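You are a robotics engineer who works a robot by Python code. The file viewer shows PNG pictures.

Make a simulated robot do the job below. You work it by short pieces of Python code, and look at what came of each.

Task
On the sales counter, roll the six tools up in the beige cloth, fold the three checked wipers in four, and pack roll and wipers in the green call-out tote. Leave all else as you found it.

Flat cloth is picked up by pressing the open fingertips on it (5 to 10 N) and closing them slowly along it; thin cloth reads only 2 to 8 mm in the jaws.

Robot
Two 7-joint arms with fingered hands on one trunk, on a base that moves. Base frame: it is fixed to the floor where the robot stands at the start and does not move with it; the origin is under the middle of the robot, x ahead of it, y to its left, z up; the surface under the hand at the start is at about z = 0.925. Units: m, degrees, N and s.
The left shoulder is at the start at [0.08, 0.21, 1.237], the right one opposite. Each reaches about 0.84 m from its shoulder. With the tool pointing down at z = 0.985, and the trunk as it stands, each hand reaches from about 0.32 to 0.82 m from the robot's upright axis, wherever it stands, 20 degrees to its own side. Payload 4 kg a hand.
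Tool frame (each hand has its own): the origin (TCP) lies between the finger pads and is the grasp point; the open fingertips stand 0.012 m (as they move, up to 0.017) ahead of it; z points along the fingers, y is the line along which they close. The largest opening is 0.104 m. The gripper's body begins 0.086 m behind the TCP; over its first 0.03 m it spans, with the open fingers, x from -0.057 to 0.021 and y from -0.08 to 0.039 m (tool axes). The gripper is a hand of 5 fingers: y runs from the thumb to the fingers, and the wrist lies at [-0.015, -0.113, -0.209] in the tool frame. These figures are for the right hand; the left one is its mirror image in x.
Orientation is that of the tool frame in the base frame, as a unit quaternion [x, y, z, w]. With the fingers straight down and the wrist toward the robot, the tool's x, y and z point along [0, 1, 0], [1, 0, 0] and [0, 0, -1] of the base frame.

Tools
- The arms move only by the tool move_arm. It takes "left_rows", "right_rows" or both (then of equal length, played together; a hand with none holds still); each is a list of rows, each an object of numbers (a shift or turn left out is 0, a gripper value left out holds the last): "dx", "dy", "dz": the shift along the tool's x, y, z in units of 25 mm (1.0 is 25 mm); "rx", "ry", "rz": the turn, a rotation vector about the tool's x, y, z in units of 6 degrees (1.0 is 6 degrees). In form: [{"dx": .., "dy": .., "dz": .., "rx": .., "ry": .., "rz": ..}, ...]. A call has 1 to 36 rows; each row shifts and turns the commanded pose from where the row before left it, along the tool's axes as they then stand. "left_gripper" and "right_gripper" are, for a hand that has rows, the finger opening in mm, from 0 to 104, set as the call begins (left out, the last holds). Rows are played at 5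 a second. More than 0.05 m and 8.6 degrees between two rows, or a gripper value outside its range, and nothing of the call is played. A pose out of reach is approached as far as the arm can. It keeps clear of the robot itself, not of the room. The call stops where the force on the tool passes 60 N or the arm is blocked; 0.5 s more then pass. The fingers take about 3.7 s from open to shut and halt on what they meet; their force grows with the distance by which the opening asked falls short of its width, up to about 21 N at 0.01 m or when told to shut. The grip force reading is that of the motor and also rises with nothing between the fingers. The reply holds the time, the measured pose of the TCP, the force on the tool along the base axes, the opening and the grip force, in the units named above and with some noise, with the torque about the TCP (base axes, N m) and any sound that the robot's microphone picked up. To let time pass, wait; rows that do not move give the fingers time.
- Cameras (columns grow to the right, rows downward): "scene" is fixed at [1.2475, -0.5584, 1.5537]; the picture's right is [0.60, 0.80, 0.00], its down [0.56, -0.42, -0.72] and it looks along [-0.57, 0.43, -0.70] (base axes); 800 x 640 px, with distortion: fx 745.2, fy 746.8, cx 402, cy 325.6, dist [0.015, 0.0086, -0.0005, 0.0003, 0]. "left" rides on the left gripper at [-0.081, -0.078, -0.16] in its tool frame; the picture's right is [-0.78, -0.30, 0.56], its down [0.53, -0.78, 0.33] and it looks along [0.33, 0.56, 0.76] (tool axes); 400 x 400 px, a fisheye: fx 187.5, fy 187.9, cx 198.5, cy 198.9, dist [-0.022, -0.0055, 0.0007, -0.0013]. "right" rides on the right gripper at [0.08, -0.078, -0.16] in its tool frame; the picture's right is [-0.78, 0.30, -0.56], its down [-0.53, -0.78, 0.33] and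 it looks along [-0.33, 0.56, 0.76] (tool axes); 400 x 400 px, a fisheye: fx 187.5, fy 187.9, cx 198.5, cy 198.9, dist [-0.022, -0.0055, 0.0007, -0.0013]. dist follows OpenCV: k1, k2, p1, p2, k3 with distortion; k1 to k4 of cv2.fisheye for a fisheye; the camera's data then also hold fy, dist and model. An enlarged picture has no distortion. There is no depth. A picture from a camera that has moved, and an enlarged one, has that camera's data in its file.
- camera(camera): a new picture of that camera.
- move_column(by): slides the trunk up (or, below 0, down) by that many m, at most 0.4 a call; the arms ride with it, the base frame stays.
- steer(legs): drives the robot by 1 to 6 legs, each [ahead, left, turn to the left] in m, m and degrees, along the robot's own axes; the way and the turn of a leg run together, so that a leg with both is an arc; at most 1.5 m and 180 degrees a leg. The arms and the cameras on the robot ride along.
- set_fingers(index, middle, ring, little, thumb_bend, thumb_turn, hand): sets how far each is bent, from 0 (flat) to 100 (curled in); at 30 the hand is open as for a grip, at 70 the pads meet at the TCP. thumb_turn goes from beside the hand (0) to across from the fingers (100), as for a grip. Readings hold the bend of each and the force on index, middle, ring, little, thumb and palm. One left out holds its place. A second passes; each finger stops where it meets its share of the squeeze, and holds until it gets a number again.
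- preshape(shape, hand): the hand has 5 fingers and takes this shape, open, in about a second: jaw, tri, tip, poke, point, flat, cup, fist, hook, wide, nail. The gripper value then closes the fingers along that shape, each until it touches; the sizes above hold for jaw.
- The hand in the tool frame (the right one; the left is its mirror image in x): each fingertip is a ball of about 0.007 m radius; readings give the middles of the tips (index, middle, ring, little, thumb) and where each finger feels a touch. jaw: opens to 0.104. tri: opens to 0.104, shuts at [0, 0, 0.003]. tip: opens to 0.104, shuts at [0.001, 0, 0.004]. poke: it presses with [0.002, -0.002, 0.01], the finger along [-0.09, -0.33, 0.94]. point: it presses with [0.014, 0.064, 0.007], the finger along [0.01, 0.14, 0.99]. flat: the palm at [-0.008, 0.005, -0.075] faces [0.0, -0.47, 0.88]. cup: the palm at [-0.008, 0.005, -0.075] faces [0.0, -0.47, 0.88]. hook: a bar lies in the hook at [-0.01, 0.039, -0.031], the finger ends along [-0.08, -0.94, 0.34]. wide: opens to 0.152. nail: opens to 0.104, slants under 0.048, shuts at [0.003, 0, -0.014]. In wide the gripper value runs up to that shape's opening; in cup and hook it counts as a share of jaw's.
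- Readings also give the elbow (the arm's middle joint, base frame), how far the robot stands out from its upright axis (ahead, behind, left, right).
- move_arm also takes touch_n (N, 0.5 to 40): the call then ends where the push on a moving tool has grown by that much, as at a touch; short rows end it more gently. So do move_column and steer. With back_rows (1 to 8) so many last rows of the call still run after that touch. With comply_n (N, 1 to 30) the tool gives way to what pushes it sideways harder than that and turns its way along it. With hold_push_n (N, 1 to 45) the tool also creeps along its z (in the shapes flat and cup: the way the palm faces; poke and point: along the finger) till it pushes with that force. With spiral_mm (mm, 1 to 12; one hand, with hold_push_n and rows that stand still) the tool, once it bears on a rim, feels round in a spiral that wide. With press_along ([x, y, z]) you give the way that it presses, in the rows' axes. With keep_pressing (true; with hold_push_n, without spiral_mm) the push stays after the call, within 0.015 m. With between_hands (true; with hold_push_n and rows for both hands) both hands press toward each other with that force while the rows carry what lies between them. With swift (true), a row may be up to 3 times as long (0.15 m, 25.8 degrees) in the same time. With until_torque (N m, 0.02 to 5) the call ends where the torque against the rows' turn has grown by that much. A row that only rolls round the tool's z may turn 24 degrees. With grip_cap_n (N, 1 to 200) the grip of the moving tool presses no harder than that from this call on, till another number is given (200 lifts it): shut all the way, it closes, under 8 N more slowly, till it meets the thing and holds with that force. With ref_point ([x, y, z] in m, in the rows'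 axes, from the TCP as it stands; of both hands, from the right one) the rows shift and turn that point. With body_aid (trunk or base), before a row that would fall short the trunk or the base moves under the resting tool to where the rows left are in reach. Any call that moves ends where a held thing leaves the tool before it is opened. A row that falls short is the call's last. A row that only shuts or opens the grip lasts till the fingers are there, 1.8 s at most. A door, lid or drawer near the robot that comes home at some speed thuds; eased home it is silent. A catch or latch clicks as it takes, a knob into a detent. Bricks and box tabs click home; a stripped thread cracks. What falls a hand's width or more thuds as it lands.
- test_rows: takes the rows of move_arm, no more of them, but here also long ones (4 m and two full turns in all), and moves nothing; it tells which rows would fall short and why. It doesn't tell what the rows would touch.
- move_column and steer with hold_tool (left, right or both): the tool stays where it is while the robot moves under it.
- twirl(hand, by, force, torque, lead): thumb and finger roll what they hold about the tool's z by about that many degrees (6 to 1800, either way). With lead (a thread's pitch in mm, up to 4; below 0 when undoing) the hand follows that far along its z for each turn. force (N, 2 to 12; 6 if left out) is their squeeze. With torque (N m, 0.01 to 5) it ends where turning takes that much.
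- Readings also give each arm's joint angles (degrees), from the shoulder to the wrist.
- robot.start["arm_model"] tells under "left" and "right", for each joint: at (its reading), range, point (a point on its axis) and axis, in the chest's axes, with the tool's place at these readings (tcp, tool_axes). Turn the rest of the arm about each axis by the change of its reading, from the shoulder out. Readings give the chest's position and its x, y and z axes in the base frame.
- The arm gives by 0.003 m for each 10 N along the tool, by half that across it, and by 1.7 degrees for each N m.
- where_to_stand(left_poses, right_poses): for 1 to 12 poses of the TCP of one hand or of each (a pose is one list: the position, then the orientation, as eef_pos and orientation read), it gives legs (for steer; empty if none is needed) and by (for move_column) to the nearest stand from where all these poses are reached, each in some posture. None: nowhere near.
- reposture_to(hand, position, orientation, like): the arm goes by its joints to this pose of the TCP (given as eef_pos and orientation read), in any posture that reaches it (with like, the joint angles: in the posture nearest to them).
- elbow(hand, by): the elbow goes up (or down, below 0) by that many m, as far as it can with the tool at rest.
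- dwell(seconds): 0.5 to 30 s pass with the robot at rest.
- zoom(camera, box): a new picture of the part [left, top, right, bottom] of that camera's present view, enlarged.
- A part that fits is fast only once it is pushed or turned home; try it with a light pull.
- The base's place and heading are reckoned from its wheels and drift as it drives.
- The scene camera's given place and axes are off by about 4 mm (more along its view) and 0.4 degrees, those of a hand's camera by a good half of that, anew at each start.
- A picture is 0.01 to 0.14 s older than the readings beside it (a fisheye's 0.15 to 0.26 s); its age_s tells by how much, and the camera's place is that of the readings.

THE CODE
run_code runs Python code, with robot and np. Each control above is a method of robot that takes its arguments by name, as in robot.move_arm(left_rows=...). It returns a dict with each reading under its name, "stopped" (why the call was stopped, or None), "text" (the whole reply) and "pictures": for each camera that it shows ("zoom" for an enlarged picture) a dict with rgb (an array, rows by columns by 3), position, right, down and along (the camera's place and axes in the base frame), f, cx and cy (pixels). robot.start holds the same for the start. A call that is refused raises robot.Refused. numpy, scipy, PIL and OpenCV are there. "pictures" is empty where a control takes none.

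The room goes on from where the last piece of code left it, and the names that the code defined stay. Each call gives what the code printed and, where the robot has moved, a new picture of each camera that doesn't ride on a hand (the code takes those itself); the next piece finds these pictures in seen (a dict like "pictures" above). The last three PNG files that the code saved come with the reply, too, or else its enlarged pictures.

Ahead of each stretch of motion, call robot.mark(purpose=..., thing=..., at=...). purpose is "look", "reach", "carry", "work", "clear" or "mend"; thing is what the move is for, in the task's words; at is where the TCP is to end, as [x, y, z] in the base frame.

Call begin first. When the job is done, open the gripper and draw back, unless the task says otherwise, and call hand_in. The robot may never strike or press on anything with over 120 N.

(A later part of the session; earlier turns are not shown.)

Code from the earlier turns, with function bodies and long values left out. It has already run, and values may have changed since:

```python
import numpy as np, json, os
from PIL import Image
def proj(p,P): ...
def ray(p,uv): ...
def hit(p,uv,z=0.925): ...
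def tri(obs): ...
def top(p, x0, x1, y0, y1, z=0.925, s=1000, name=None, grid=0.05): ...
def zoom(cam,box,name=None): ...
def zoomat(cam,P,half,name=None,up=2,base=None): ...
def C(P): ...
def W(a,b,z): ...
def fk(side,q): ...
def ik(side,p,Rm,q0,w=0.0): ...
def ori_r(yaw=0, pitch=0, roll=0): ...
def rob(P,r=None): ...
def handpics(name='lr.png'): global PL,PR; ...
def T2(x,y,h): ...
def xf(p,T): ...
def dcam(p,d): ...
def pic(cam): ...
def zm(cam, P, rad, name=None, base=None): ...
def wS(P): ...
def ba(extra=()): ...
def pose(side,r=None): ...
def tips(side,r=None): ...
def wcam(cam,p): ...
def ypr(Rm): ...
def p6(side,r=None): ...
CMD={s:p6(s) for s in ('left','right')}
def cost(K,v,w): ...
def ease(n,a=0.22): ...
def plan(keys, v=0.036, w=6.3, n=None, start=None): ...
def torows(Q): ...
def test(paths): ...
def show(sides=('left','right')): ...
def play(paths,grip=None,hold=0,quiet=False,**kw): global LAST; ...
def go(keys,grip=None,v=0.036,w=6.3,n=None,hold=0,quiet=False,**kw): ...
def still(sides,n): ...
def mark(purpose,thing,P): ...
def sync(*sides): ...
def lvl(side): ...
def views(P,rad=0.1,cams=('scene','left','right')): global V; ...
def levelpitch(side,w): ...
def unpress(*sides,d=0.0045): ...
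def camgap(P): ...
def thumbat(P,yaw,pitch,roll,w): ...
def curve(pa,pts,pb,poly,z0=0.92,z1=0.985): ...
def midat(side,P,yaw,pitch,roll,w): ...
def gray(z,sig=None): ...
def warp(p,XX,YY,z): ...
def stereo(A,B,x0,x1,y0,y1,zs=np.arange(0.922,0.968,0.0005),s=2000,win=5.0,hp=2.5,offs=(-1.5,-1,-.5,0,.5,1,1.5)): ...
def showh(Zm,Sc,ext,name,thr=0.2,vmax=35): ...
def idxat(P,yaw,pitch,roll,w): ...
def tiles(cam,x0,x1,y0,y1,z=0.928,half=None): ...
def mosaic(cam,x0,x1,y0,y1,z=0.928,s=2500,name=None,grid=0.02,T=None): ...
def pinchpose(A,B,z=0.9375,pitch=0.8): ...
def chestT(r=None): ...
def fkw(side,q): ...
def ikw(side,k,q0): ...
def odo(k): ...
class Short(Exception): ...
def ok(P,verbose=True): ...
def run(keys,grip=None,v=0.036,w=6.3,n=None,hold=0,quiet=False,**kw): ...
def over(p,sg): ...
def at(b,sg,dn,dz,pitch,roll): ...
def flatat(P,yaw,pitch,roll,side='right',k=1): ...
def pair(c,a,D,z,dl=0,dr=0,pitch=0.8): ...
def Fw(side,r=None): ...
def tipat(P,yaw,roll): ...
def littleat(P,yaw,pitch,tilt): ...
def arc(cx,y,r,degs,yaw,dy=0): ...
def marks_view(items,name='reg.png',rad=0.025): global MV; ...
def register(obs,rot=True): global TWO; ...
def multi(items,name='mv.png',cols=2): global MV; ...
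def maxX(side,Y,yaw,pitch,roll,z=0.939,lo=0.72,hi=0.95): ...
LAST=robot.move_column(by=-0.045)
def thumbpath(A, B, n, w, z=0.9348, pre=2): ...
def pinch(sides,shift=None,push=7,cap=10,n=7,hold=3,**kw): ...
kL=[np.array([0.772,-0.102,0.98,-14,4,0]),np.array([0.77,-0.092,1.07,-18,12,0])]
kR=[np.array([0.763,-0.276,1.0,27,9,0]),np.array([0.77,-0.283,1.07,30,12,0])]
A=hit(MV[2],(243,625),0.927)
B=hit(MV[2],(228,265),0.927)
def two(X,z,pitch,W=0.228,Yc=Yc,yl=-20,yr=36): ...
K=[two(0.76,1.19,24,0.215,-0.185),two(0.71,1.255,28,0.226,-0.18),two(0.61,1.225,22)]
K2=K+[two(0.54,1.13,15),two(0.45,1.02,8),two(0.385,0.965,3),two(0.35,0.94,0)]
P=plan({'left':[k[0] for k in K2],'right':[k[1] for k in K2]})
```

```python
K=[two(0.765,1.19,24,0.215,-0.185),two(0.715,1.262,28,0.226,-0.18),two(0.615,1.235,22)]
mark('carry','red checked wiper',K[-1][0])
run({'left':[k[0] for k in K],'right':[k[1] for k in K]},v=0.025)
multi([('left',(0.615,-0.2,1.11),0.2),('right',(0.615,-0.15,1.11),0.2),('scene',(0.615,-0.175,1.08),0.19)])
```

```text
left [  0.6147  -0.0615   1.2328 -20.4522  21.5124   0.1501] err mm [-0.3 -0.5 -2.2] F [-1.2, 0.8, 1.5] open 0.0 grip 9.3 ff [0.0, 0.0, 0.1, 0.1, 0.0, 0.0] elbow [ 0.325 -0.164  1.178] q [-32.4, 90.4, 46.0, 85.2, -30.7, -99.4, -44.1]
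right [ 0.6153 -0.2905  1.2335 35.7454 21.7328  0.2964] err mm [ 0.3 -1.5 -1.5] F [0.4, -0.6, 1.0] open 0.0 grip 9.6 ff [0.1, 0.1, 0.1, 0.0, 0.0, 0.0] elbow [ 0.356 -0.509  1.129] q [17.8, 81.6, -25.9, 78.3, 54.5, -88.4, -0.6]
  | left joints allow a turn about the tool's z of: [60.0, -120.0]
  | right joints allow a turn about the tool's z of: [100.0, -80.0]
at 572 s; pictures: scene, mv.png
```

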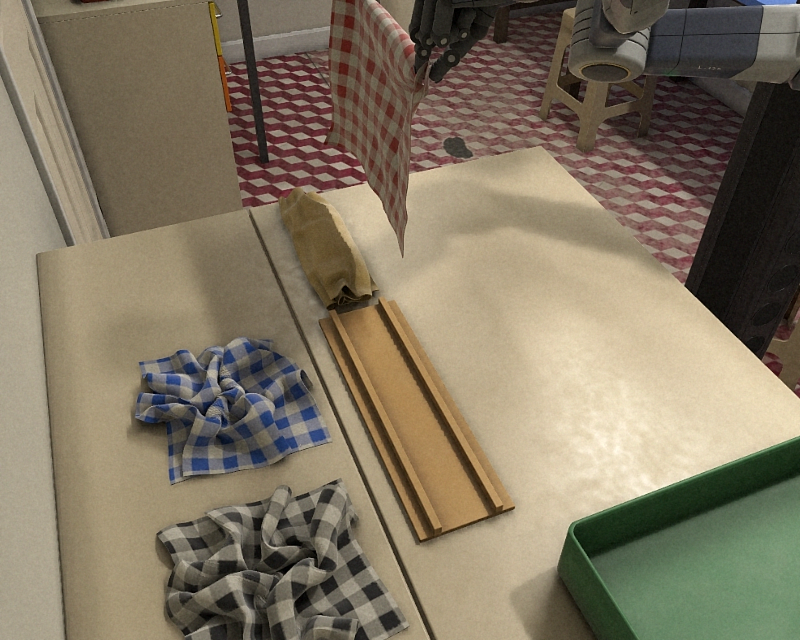

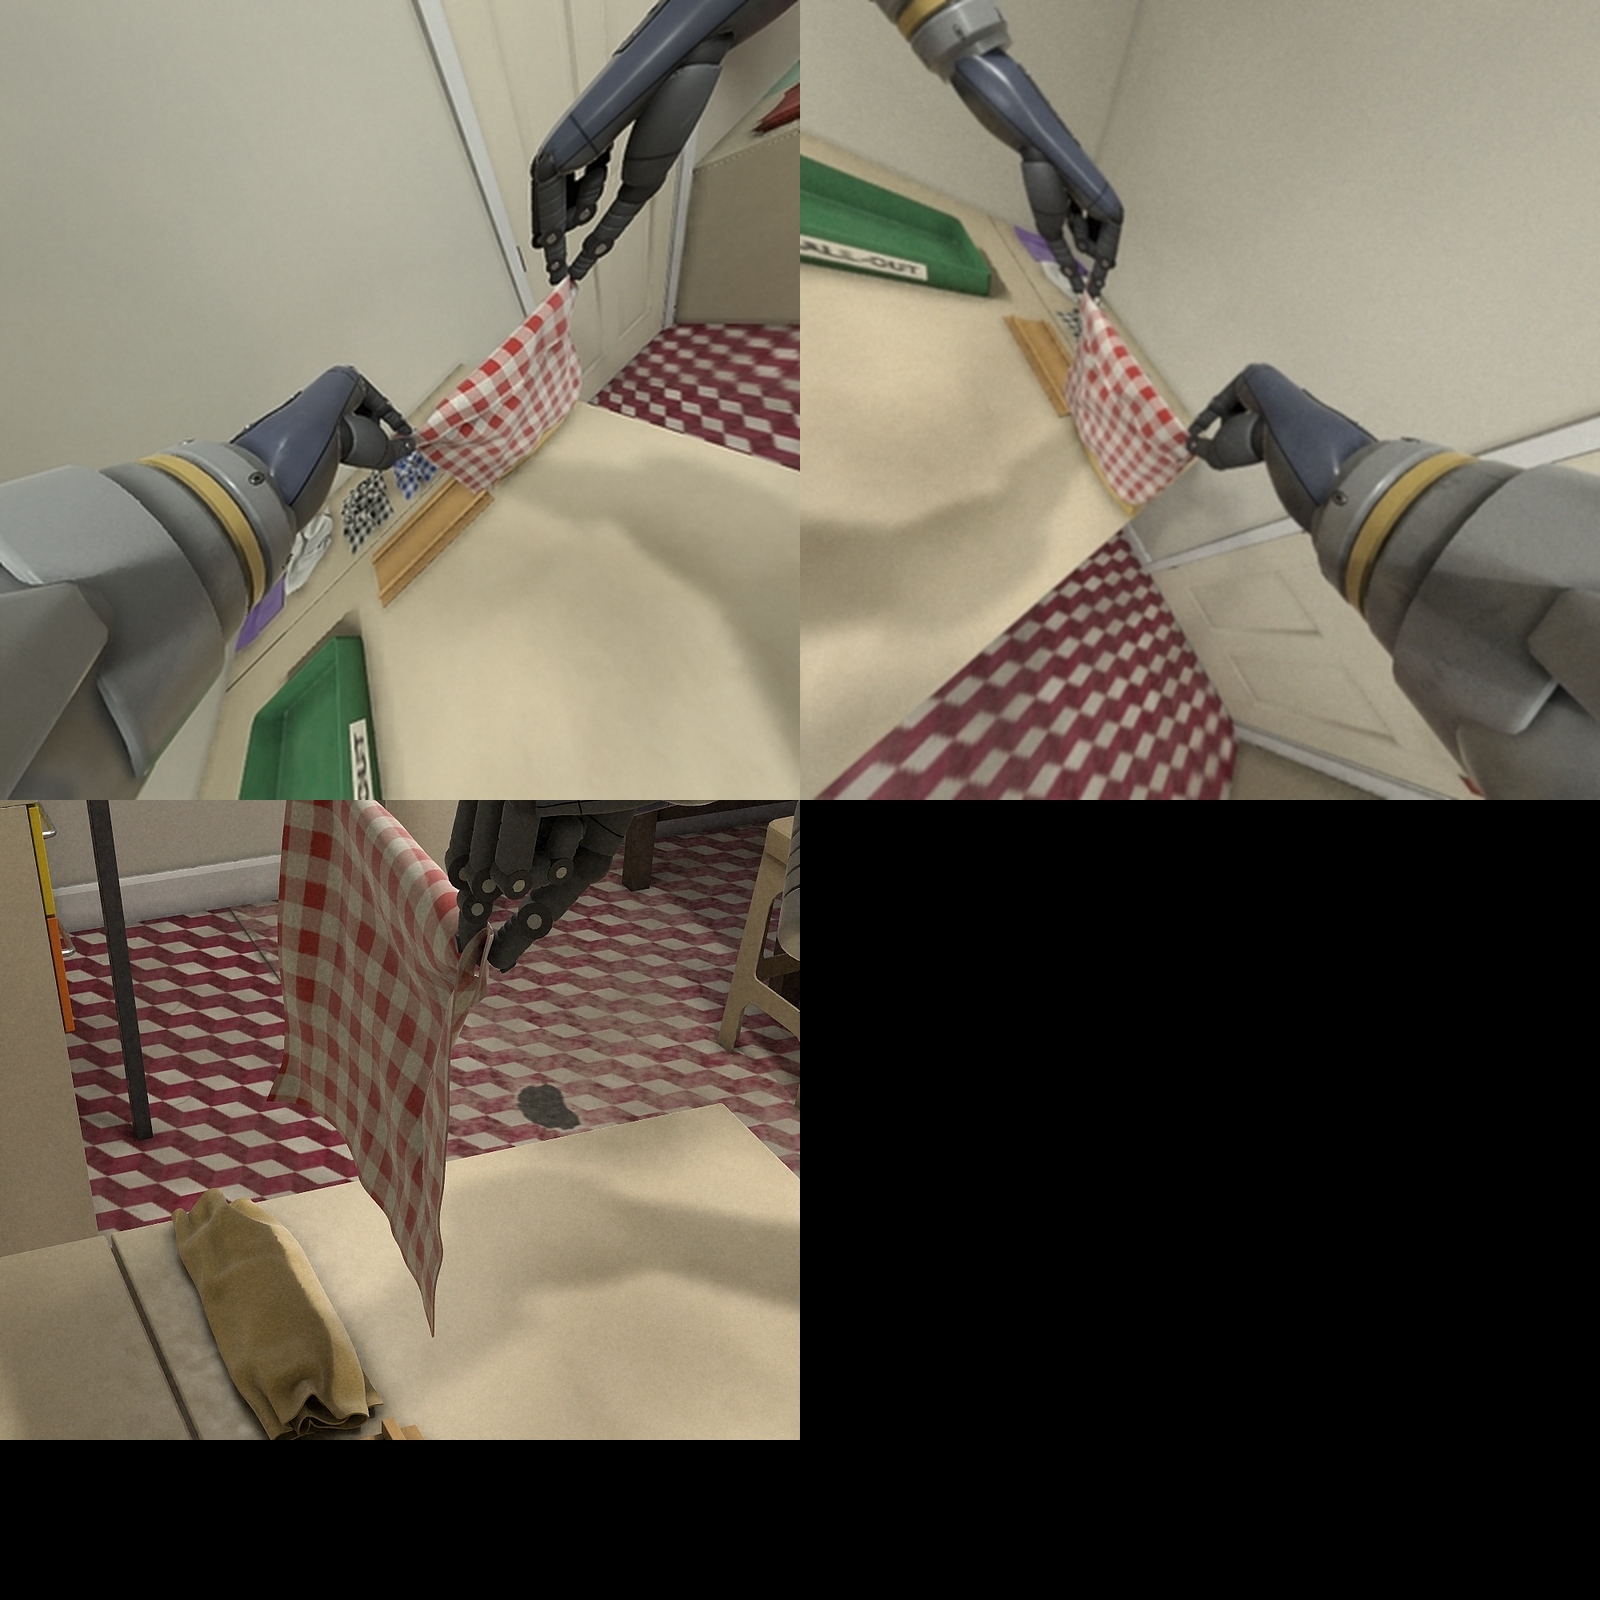

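```python
M0=list(MV)
print('BL',tri([(M0[0],(476,497)),(M0[2],(433,537))]))
print('BR',tri([(M0[1],(322,503)),(M0[2],(266,298))]))
print([hit(M0[2],(433,537),z) for z in (0.96,0.98,1.0)],[hit(M0[2],(266,298),z) for z in (0.96,0.98,1.0)])
multi([('left',(0.615,-0.19,1.19),0.11),('right',(0.615,-0.16,1.19),0.11),('left',(0.615,-0.29,1.215),0.05),('right',(0.615,-0.06,1.215),0.05)])
```

```text
BL (array([ 0.6379, -0.0545,  1.0045]), [0.003132129804671164, 0.0031321298046709765])
BR (array([ 0.6451, -0.307 ,  1.0123]), [0.01598852187559054, 0.015988521875590734])
[array([ 0.6194, -0.109 ,  0.96  ]), array([ 0.6286, -0.0859,  0.98  ]), array([ 0.6378, -0.0627,  1.    ])] [array([ 0.6324, -0.4119,  0.96  ]), array([ 0.6412, -0.3785,  0.98  ]), array([ 0.6499, -0.3451,  1.    ])]
at 576 s; pictures: mv.png
```

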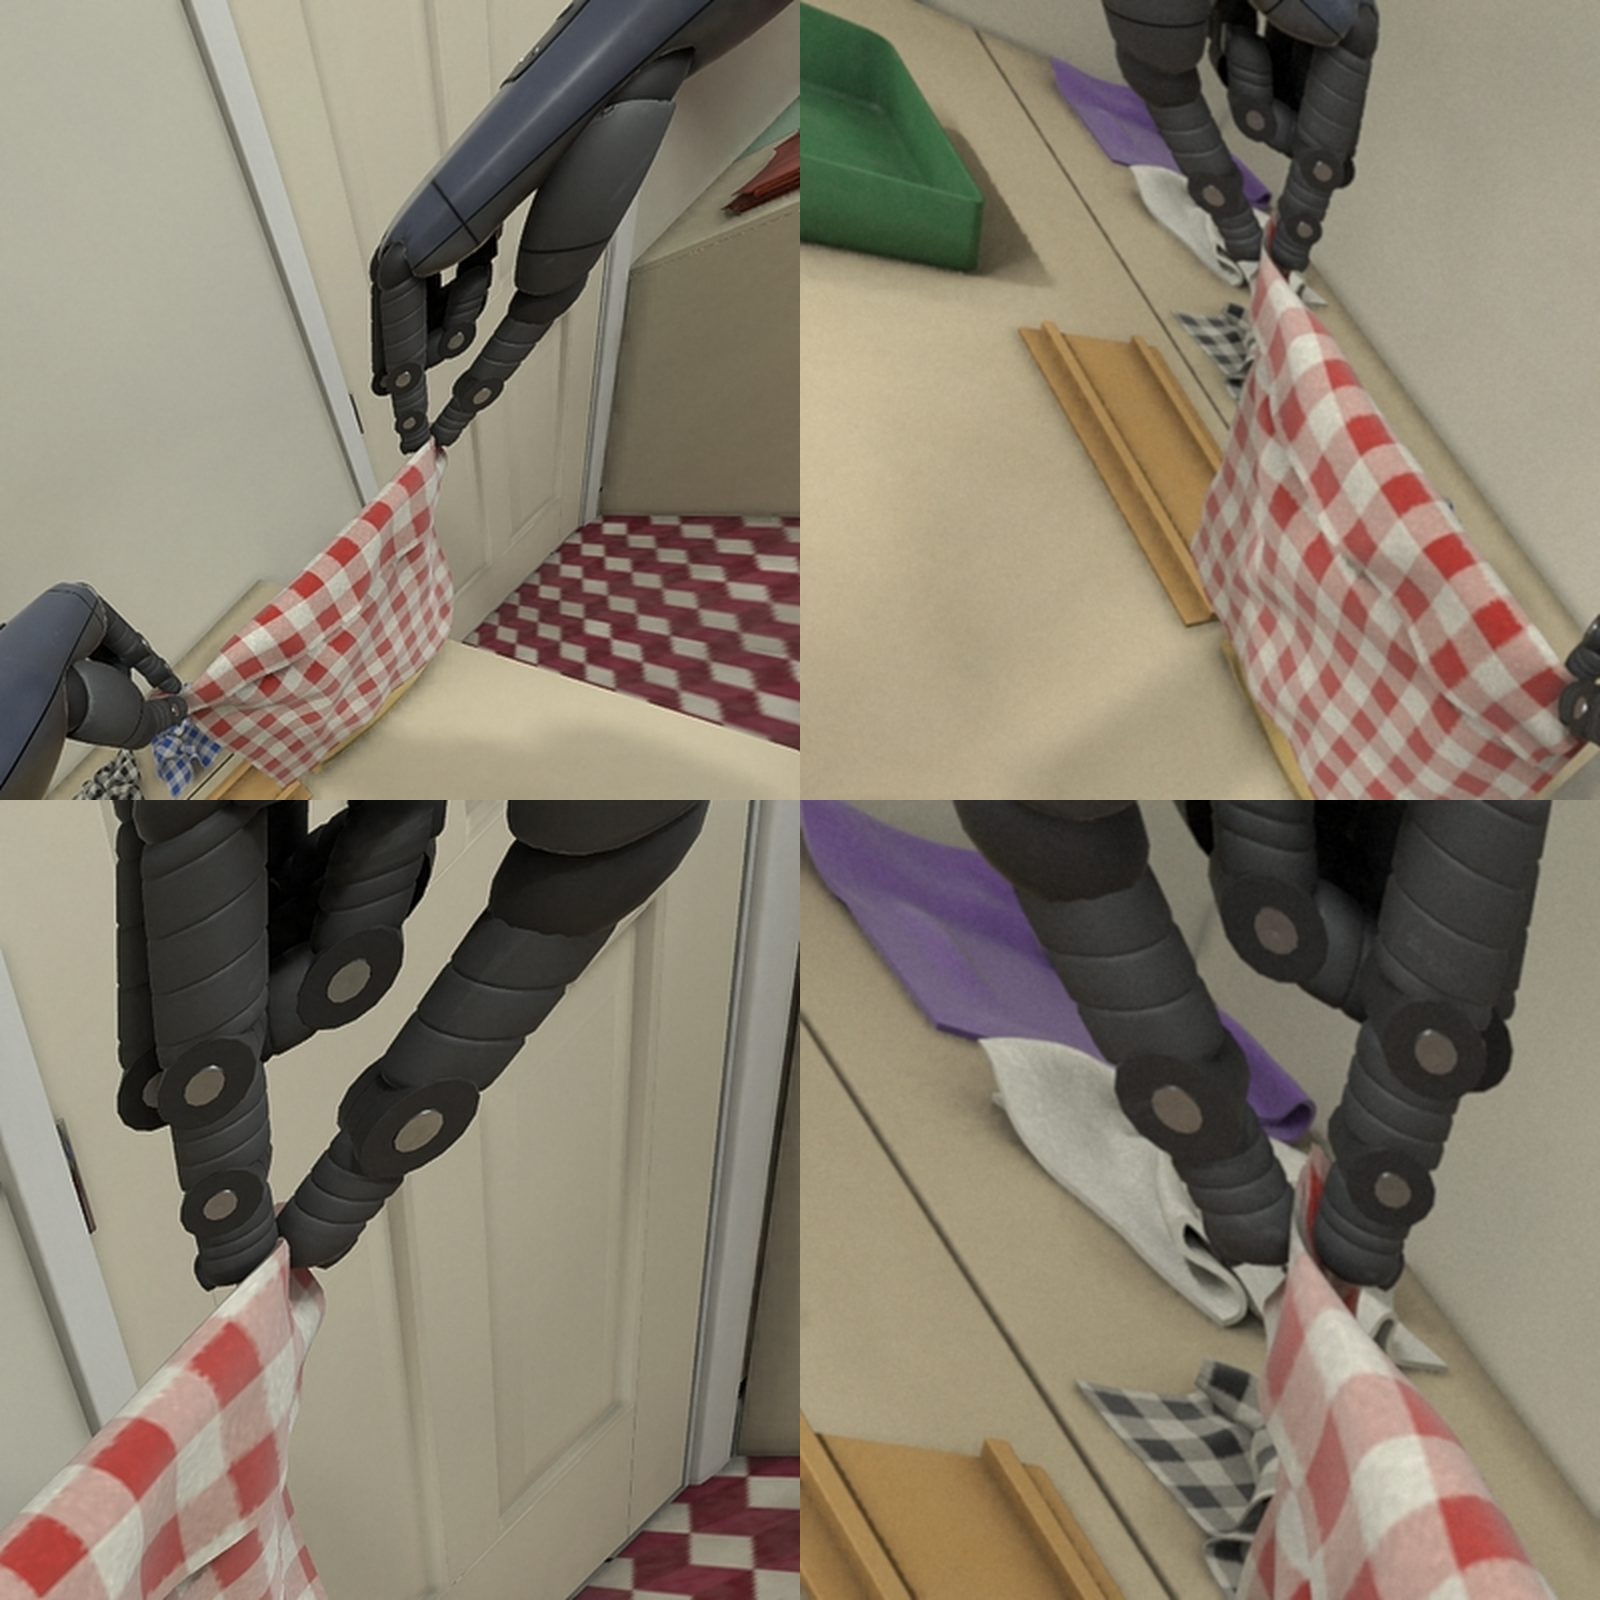

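```python
K=[two(0.58,1.165,18),two(0.495,1.075,12),two(0.385,0.985,5)]
mark('carry','red checked wiper',K[-1][0])
run({'left':[k[0] for k in K],'right':[k[1] for k in K]},v=0.025)
multi([('left',(0.40,-0.22,0.96),0.13),('right',(0.40,-0.13,0.96),0.13),('scene',(0.48,-0.175,0.94),0.17)])
```

```text
left [  0.3836  -0.0602   0.9836 -19.9209   4.5644  -0.3574] err mm [-1.4  0.8 -1.4] F [-2.2, -0.4, -0.7] open 0.0 grip 9.6 ff [0.0, 0.1, 0.1, 0.0, 0.1, 0.0] elbow [ 0.153 -0.191  0.98 ] q [-64.6, 46.6, 71.5, 136.4, -22.3, -111.3, -51.1]
right [ 0.3837 -0.29    0.9843 35.8903  5.0744  0.3584] err mm [-1.3 -1.  -0.7] F [1.6, -0.9, 0.5] open 0.0 grip 10.2 ff [0.0, 0.0, 0.0, 0.0, 0.1, 0.0] elbow [ 0.19  -0.511  0.93 ] q [36.0, 32.1, -50.5, 131.8, 36.4, -103.2, 8.0]
  | left joints allow a turn about the tool's z of: [10.0, -230.0]
  | right joints allow a turn about the tool's z of: [30.0, -220.0]
at 580 s; pictures: scene, mv.png
```

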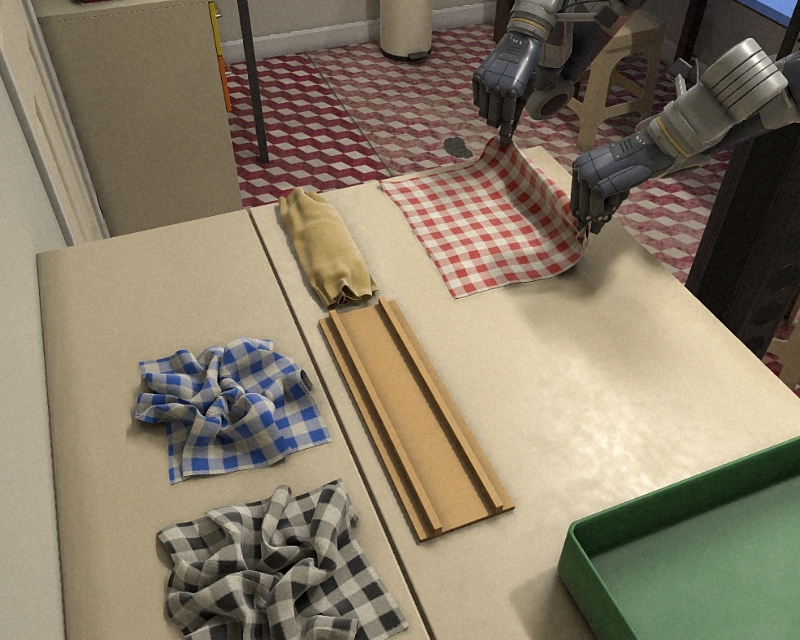

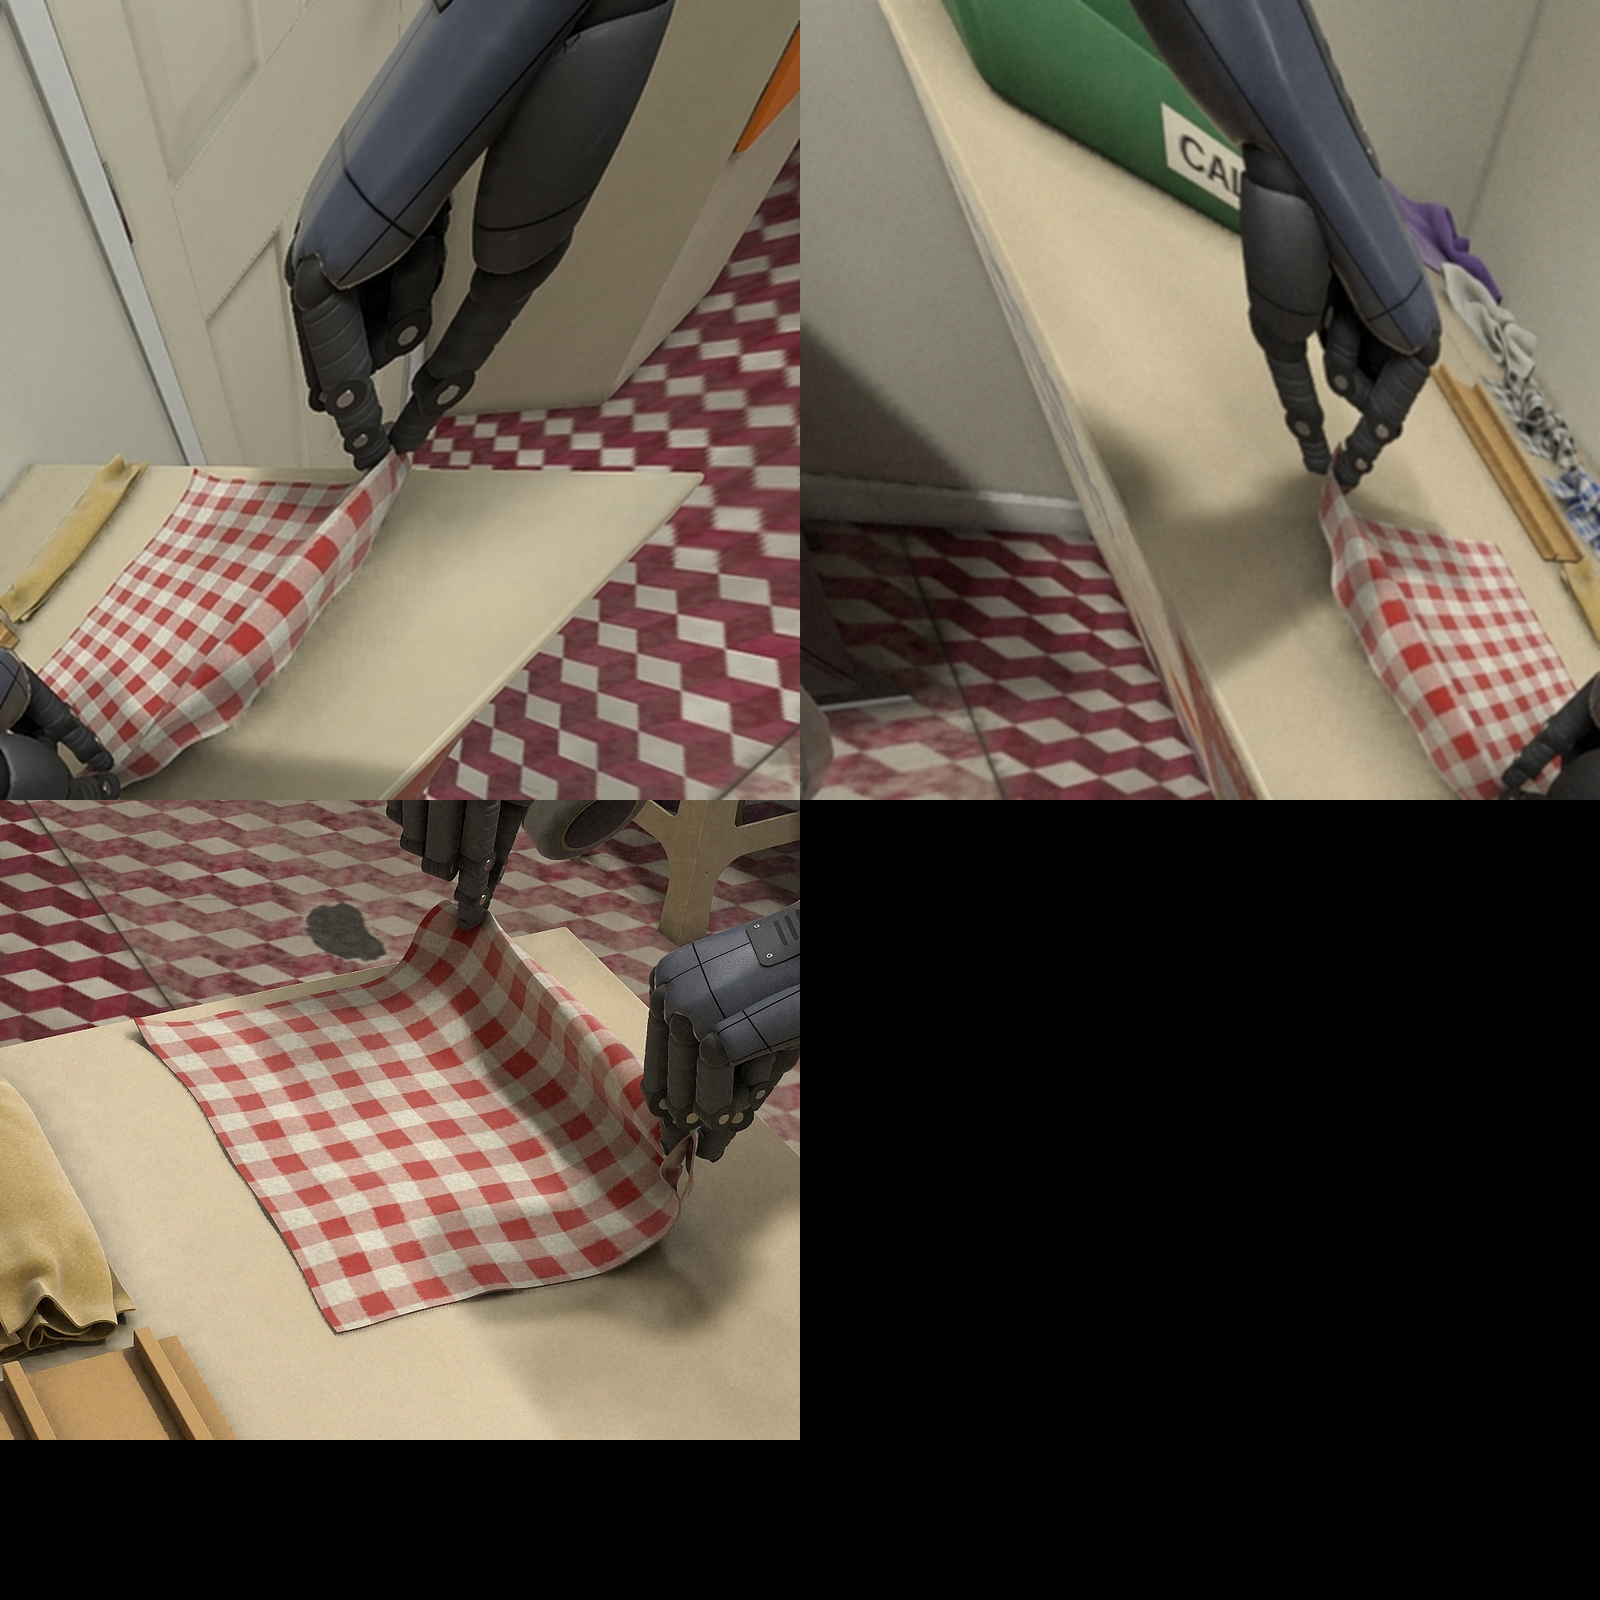

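```python
K=[two(0.358,0.972,2),two(0.358,0.96,1),two(0.374,0.9405,0)]
mark('carry','red checked wiper',K[-1][0])
run({'left':[k[0] for k in K],'right':[k[1] for k in K]},v=0.014)
multi([('left',(0.38,-0.22,0.94),0.13),('right',(0.38,-0.13,0.94),0.13),('scene',(0.46,-0.175,0.94),0.17)])
```

```text
left [  0.3719  -0.0607   0.9407 -20.3724  -0.1831  -0.1792] err mm [-2.1  0.3  0.2] F [-1.9, 2.0, 4.2] open 0.0 grip 10.2 ff [0.0, 0.1, 0.1, 0.1, 0.0, 0.1] elbow [ 0.116 -0.18   0.961] q [-73.2, 40.4, 81.5, 134.4, -18.7, -106.2, -48.6]
right [ 0.3722 -0.2899  0.9403 36.1317 -0.1128  0.0208] err mm [-1.8 -0.9 -0.2] F [0.9, 1.7, 2.3] open 0.0 grip 10.0 ff [0.0, 0.1, 0.1, 0.0, 0.0, 0.1] elbow [ 0.155 -0.495  0.913] q [39.1, 24.1, -57.1, 129.8, 29.0, -102.1, 2.7]
  | left joints allow a turn about the tool's z of: [10.0, -230.0]
  | right joints allow a turn about the tool's z of: [40.0, -220.0]
at 582 s; pictures: scene, mv.png
```

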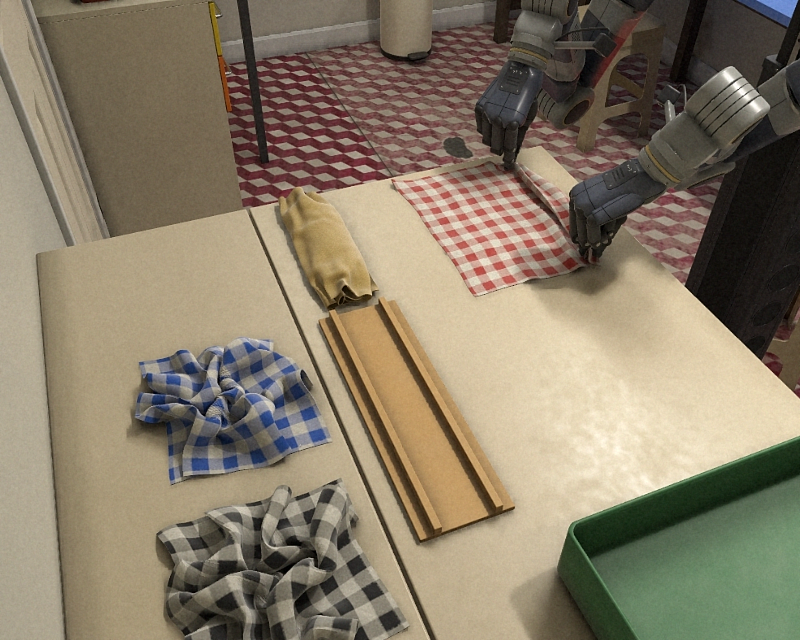

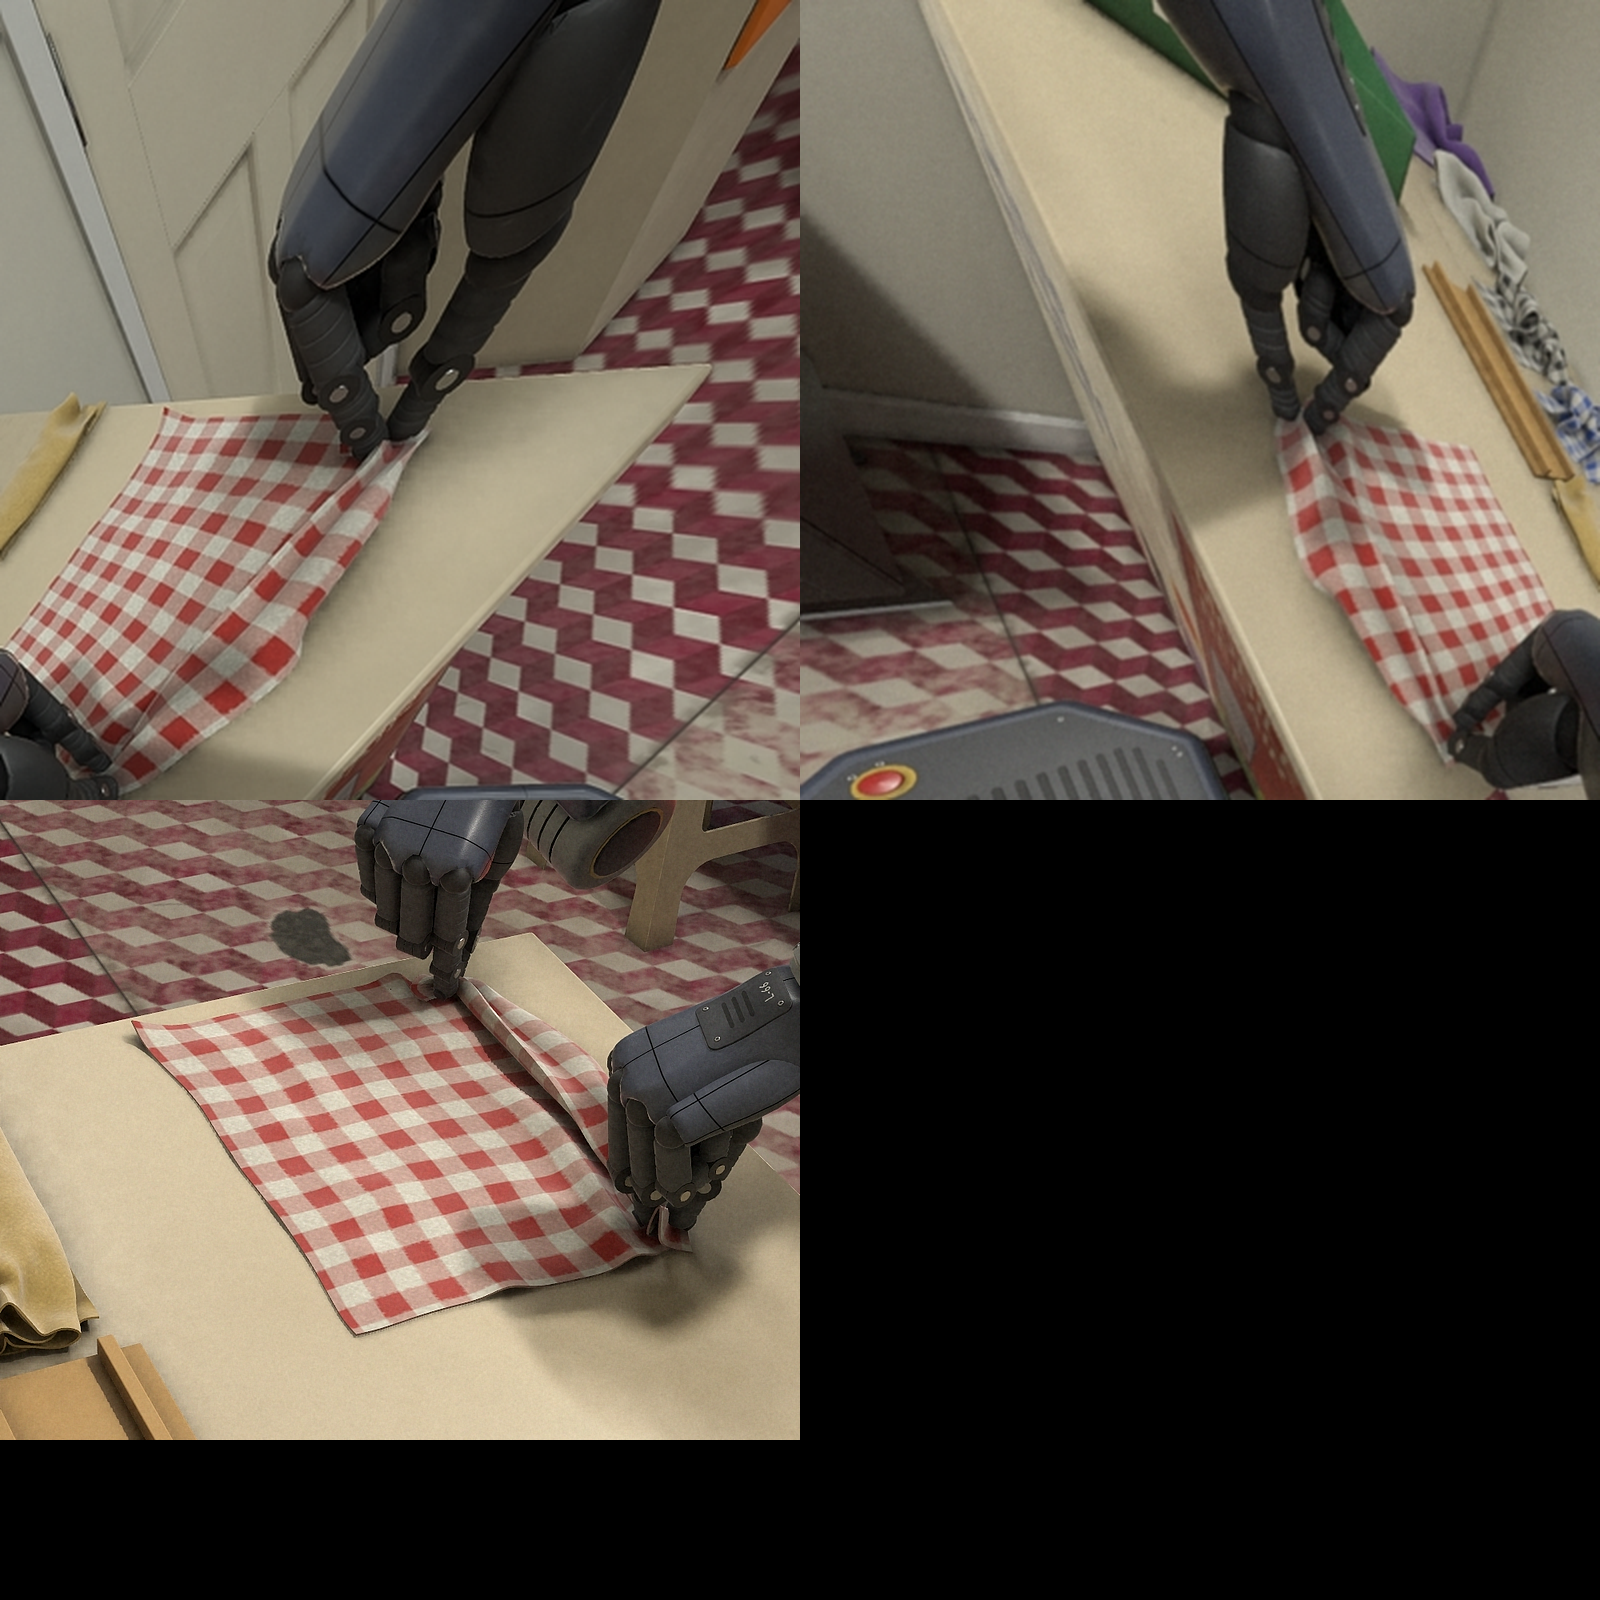

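```python
def spread(sides,w=44,back=0.018,push=3,n=7):
    P={}
    for s in sides:
        a=CMD[s].copy(); b=a.copy(); y=np.radians(a[3]); b[:2]-=back*np.array([np.cos(y),np.sin(y)])
        P[s]=np.array([a+(b-a)*t for t in np.linspace(0,1,n+1)])
    assert ok(P)
    return play(P,grip={s:w for s in sides},hold=1,hold_push_n=push)
mark('work','red checked wiper',CMD['left']-[0.017,-0.006,0,0,0,0])
spread(['left','right'])
if not LAST['stopped']:
    mark('clear','red checked wiper',CMD['left']+[0,0,0.05,0,0,0])
    LAST=robot.move_column(by=0.05); sync('left','right'); show()
m=mosaic('scene',0.28,0.66,-0.36,0.02,z=0.927,s=3000,name='a.png',grid=0.02)
multi([('left',(0.38,-0.22,0.94),0.13),('right',(0.38,-0.13,0.94),0.13)])
```

```text
left [  0.3561  -0.0544   0.9374 -20.2629   0.1441  -0.0742] err mm [-1.   0.4 -3.1] F [-2.6, -0.7, 3.9] open 0.046 grip 0.0 ff [0.0, 0.1, 0.1, 0.1, 0.0, 0.0] elbow [ 0.102 -0.175  0.955] q [-76.8, 38.3, 86.4, 137.7, -15.9, -106.6, -49.0]
right [ 0.3576 -0.3013  0.9374 36.1317 -0.1128  0.0208] err mm [-1.9 -1.7 -3.1] F [-0.4, -0.6, -0.9] open 0.0447 grip 0.0 ff [0.1, 0.0, 0.0, 0.0, 0.1, 0.0] elbow [ 0.131 -0.485  0.904] q [43.8, 19.3, -58.2, 133.1, 27.8, -103.6, -1.7]
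  | left joints allow a turn about the tool's z of: [10.0, -240.0]
  | right joints allow a turn about the tool's z of: [40.0, -220.0]
left [  0.3555  -0.0538   0.9855 -20.3722  -0.2182  -0.0701] err mm [0. 0. 0.] F [0.3, -1.1, -0.8] open 0.044 grip 0.0 ff [0.0, 0.1, 0.0, 0.1, 0.1, 0.0] elbow [ 0.101 -0.175  1.004] q [-76.8, 38.2, 86.6, 137.5, -15.9, -106.7, -49.1]
right [ 0.3581 -0.301   0.9863 36.1317 -0.1128  0.0208] err mm [0. 0. 0.] F [-2.0, -0.1, -0.2] open 0.0447 grip 0.0 ff [0.1, 0.0, 0.0, 0.1, 0.0, 0.0] elbow [ 0.13  -0.484  0.954] q [43.8, 19.2, -58.2, 132.9, 27.6, -103.4, -1.9]
at 585 s; pictures: scene, a.png, mv.png
```

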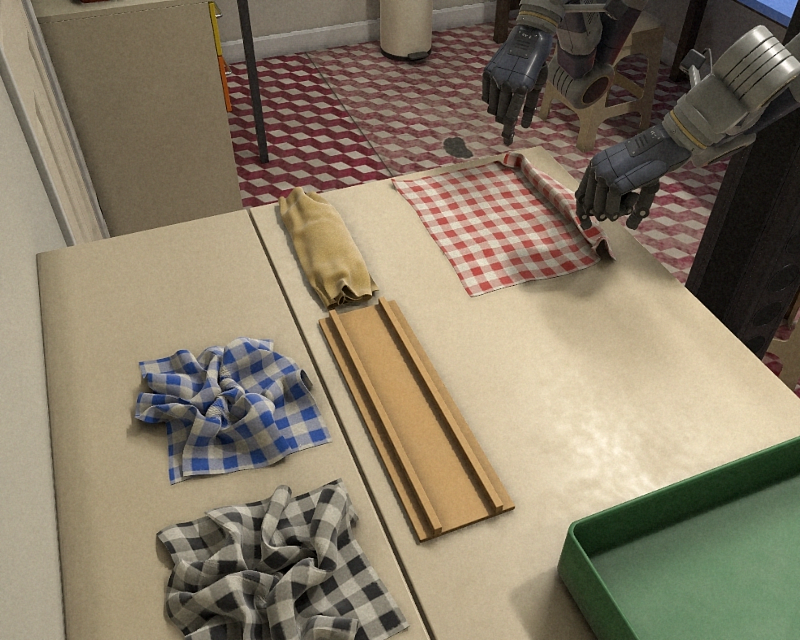

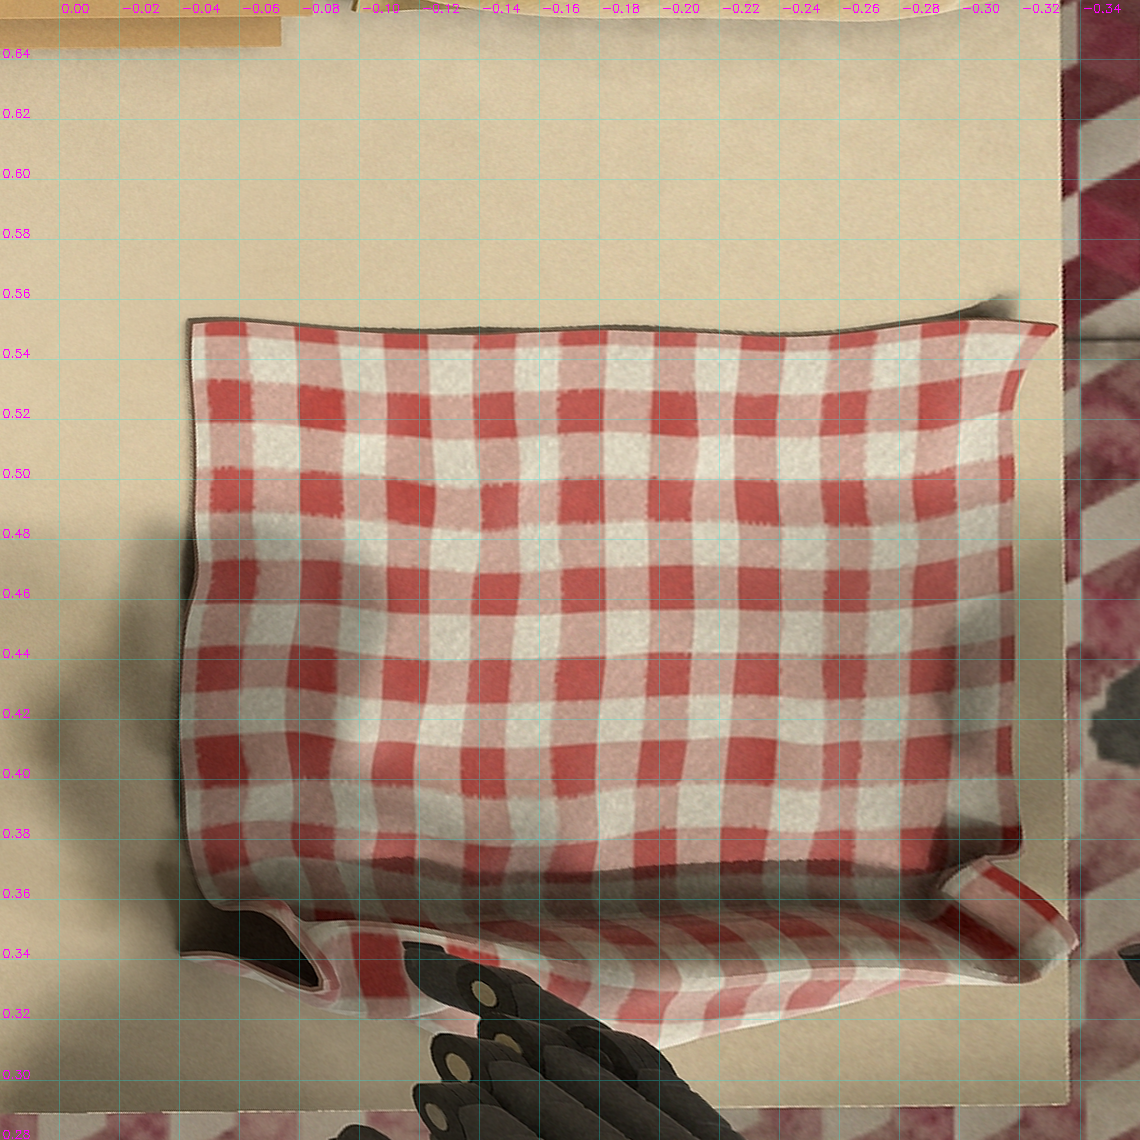

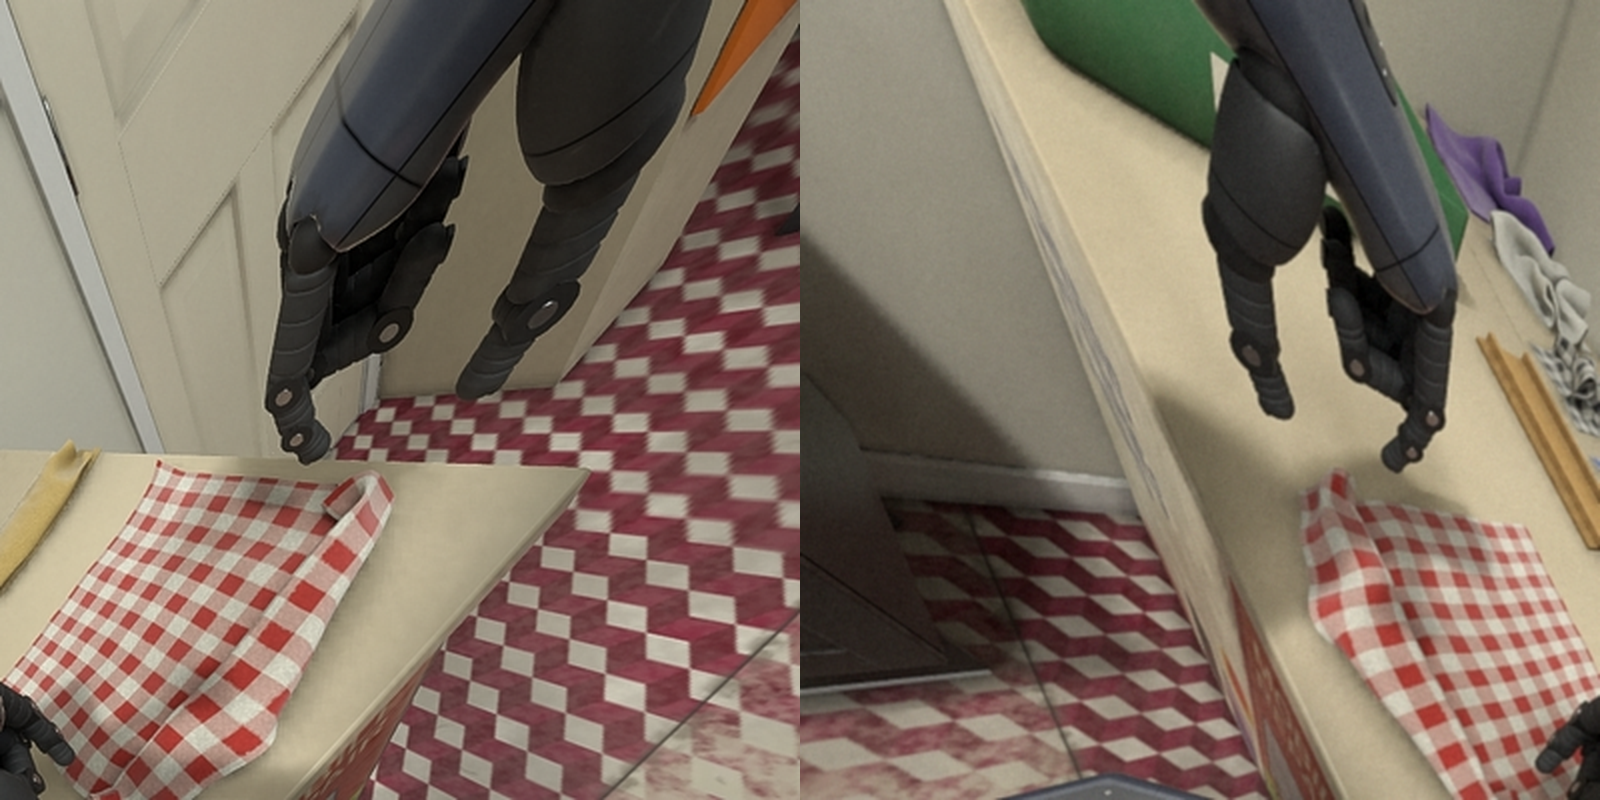

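```python
kL=np.array([0.4135,-0.069,0.962,0,-0.5,0]); kR=np.array([0.4135,-0.292,0.962,0,0.3,0])
mark('reach','red checked wiper',kL)
run({'left':[kL+[-0.02,0.004,0.018,-6,0,0],kL],'right':[kR+[-0.02,-0.003,0.018,10,0,0],kR]},grip={'left':44,'right':44})
a=mosaic('left',0.32,0.56,-0.17,-0.02,z=0.9275,s=4000,grid=0.01); b=mosaic('right',0.32,0.56,-0.34,-0.19,z=0.9275,s=4000,grid=0.01)
Image.fromarray(np.hstack([a,b])).save('a.png')
```

```text
left [ 0.4135 -0.0693  0.9622  0.206  -0.7119  0.1372] err mm [-0.  -0.3  0.2] F [-0.7, 0.4, 0.5] open 0.044 grip 0.1 ff [0.0, 0.0, 0.0, 0.0, 0.0, 0.0] elbow [ 0.082 -0.19   1.017] q [-83.3, 41.9, 84.3, 125.3, -33.2, -86.1, -24.7]
right [ 0.4133 -0.2926  0.962  -0.1355 -0.0461  0.3407] err mm [-0.2 -0.6 -0. ] F [-1.2, -0.7, -0.3] open 0.0447 grip 0.0 ff [0.1, 0.0, 0.0, 0.1, 0.1, 0.0] elbow [ 0.162 -0.472  0.959] q [26.6, 21.9, -59.4, 122.9, -2.0, -103.1, 35.3]
  | left joints allow a turn about the tool's z of: [50.0, -200.0]
  | right joints allow a turn about the tool's z of: [20.0, -240.0]
at 587 s; pictures: scene, a.png
```

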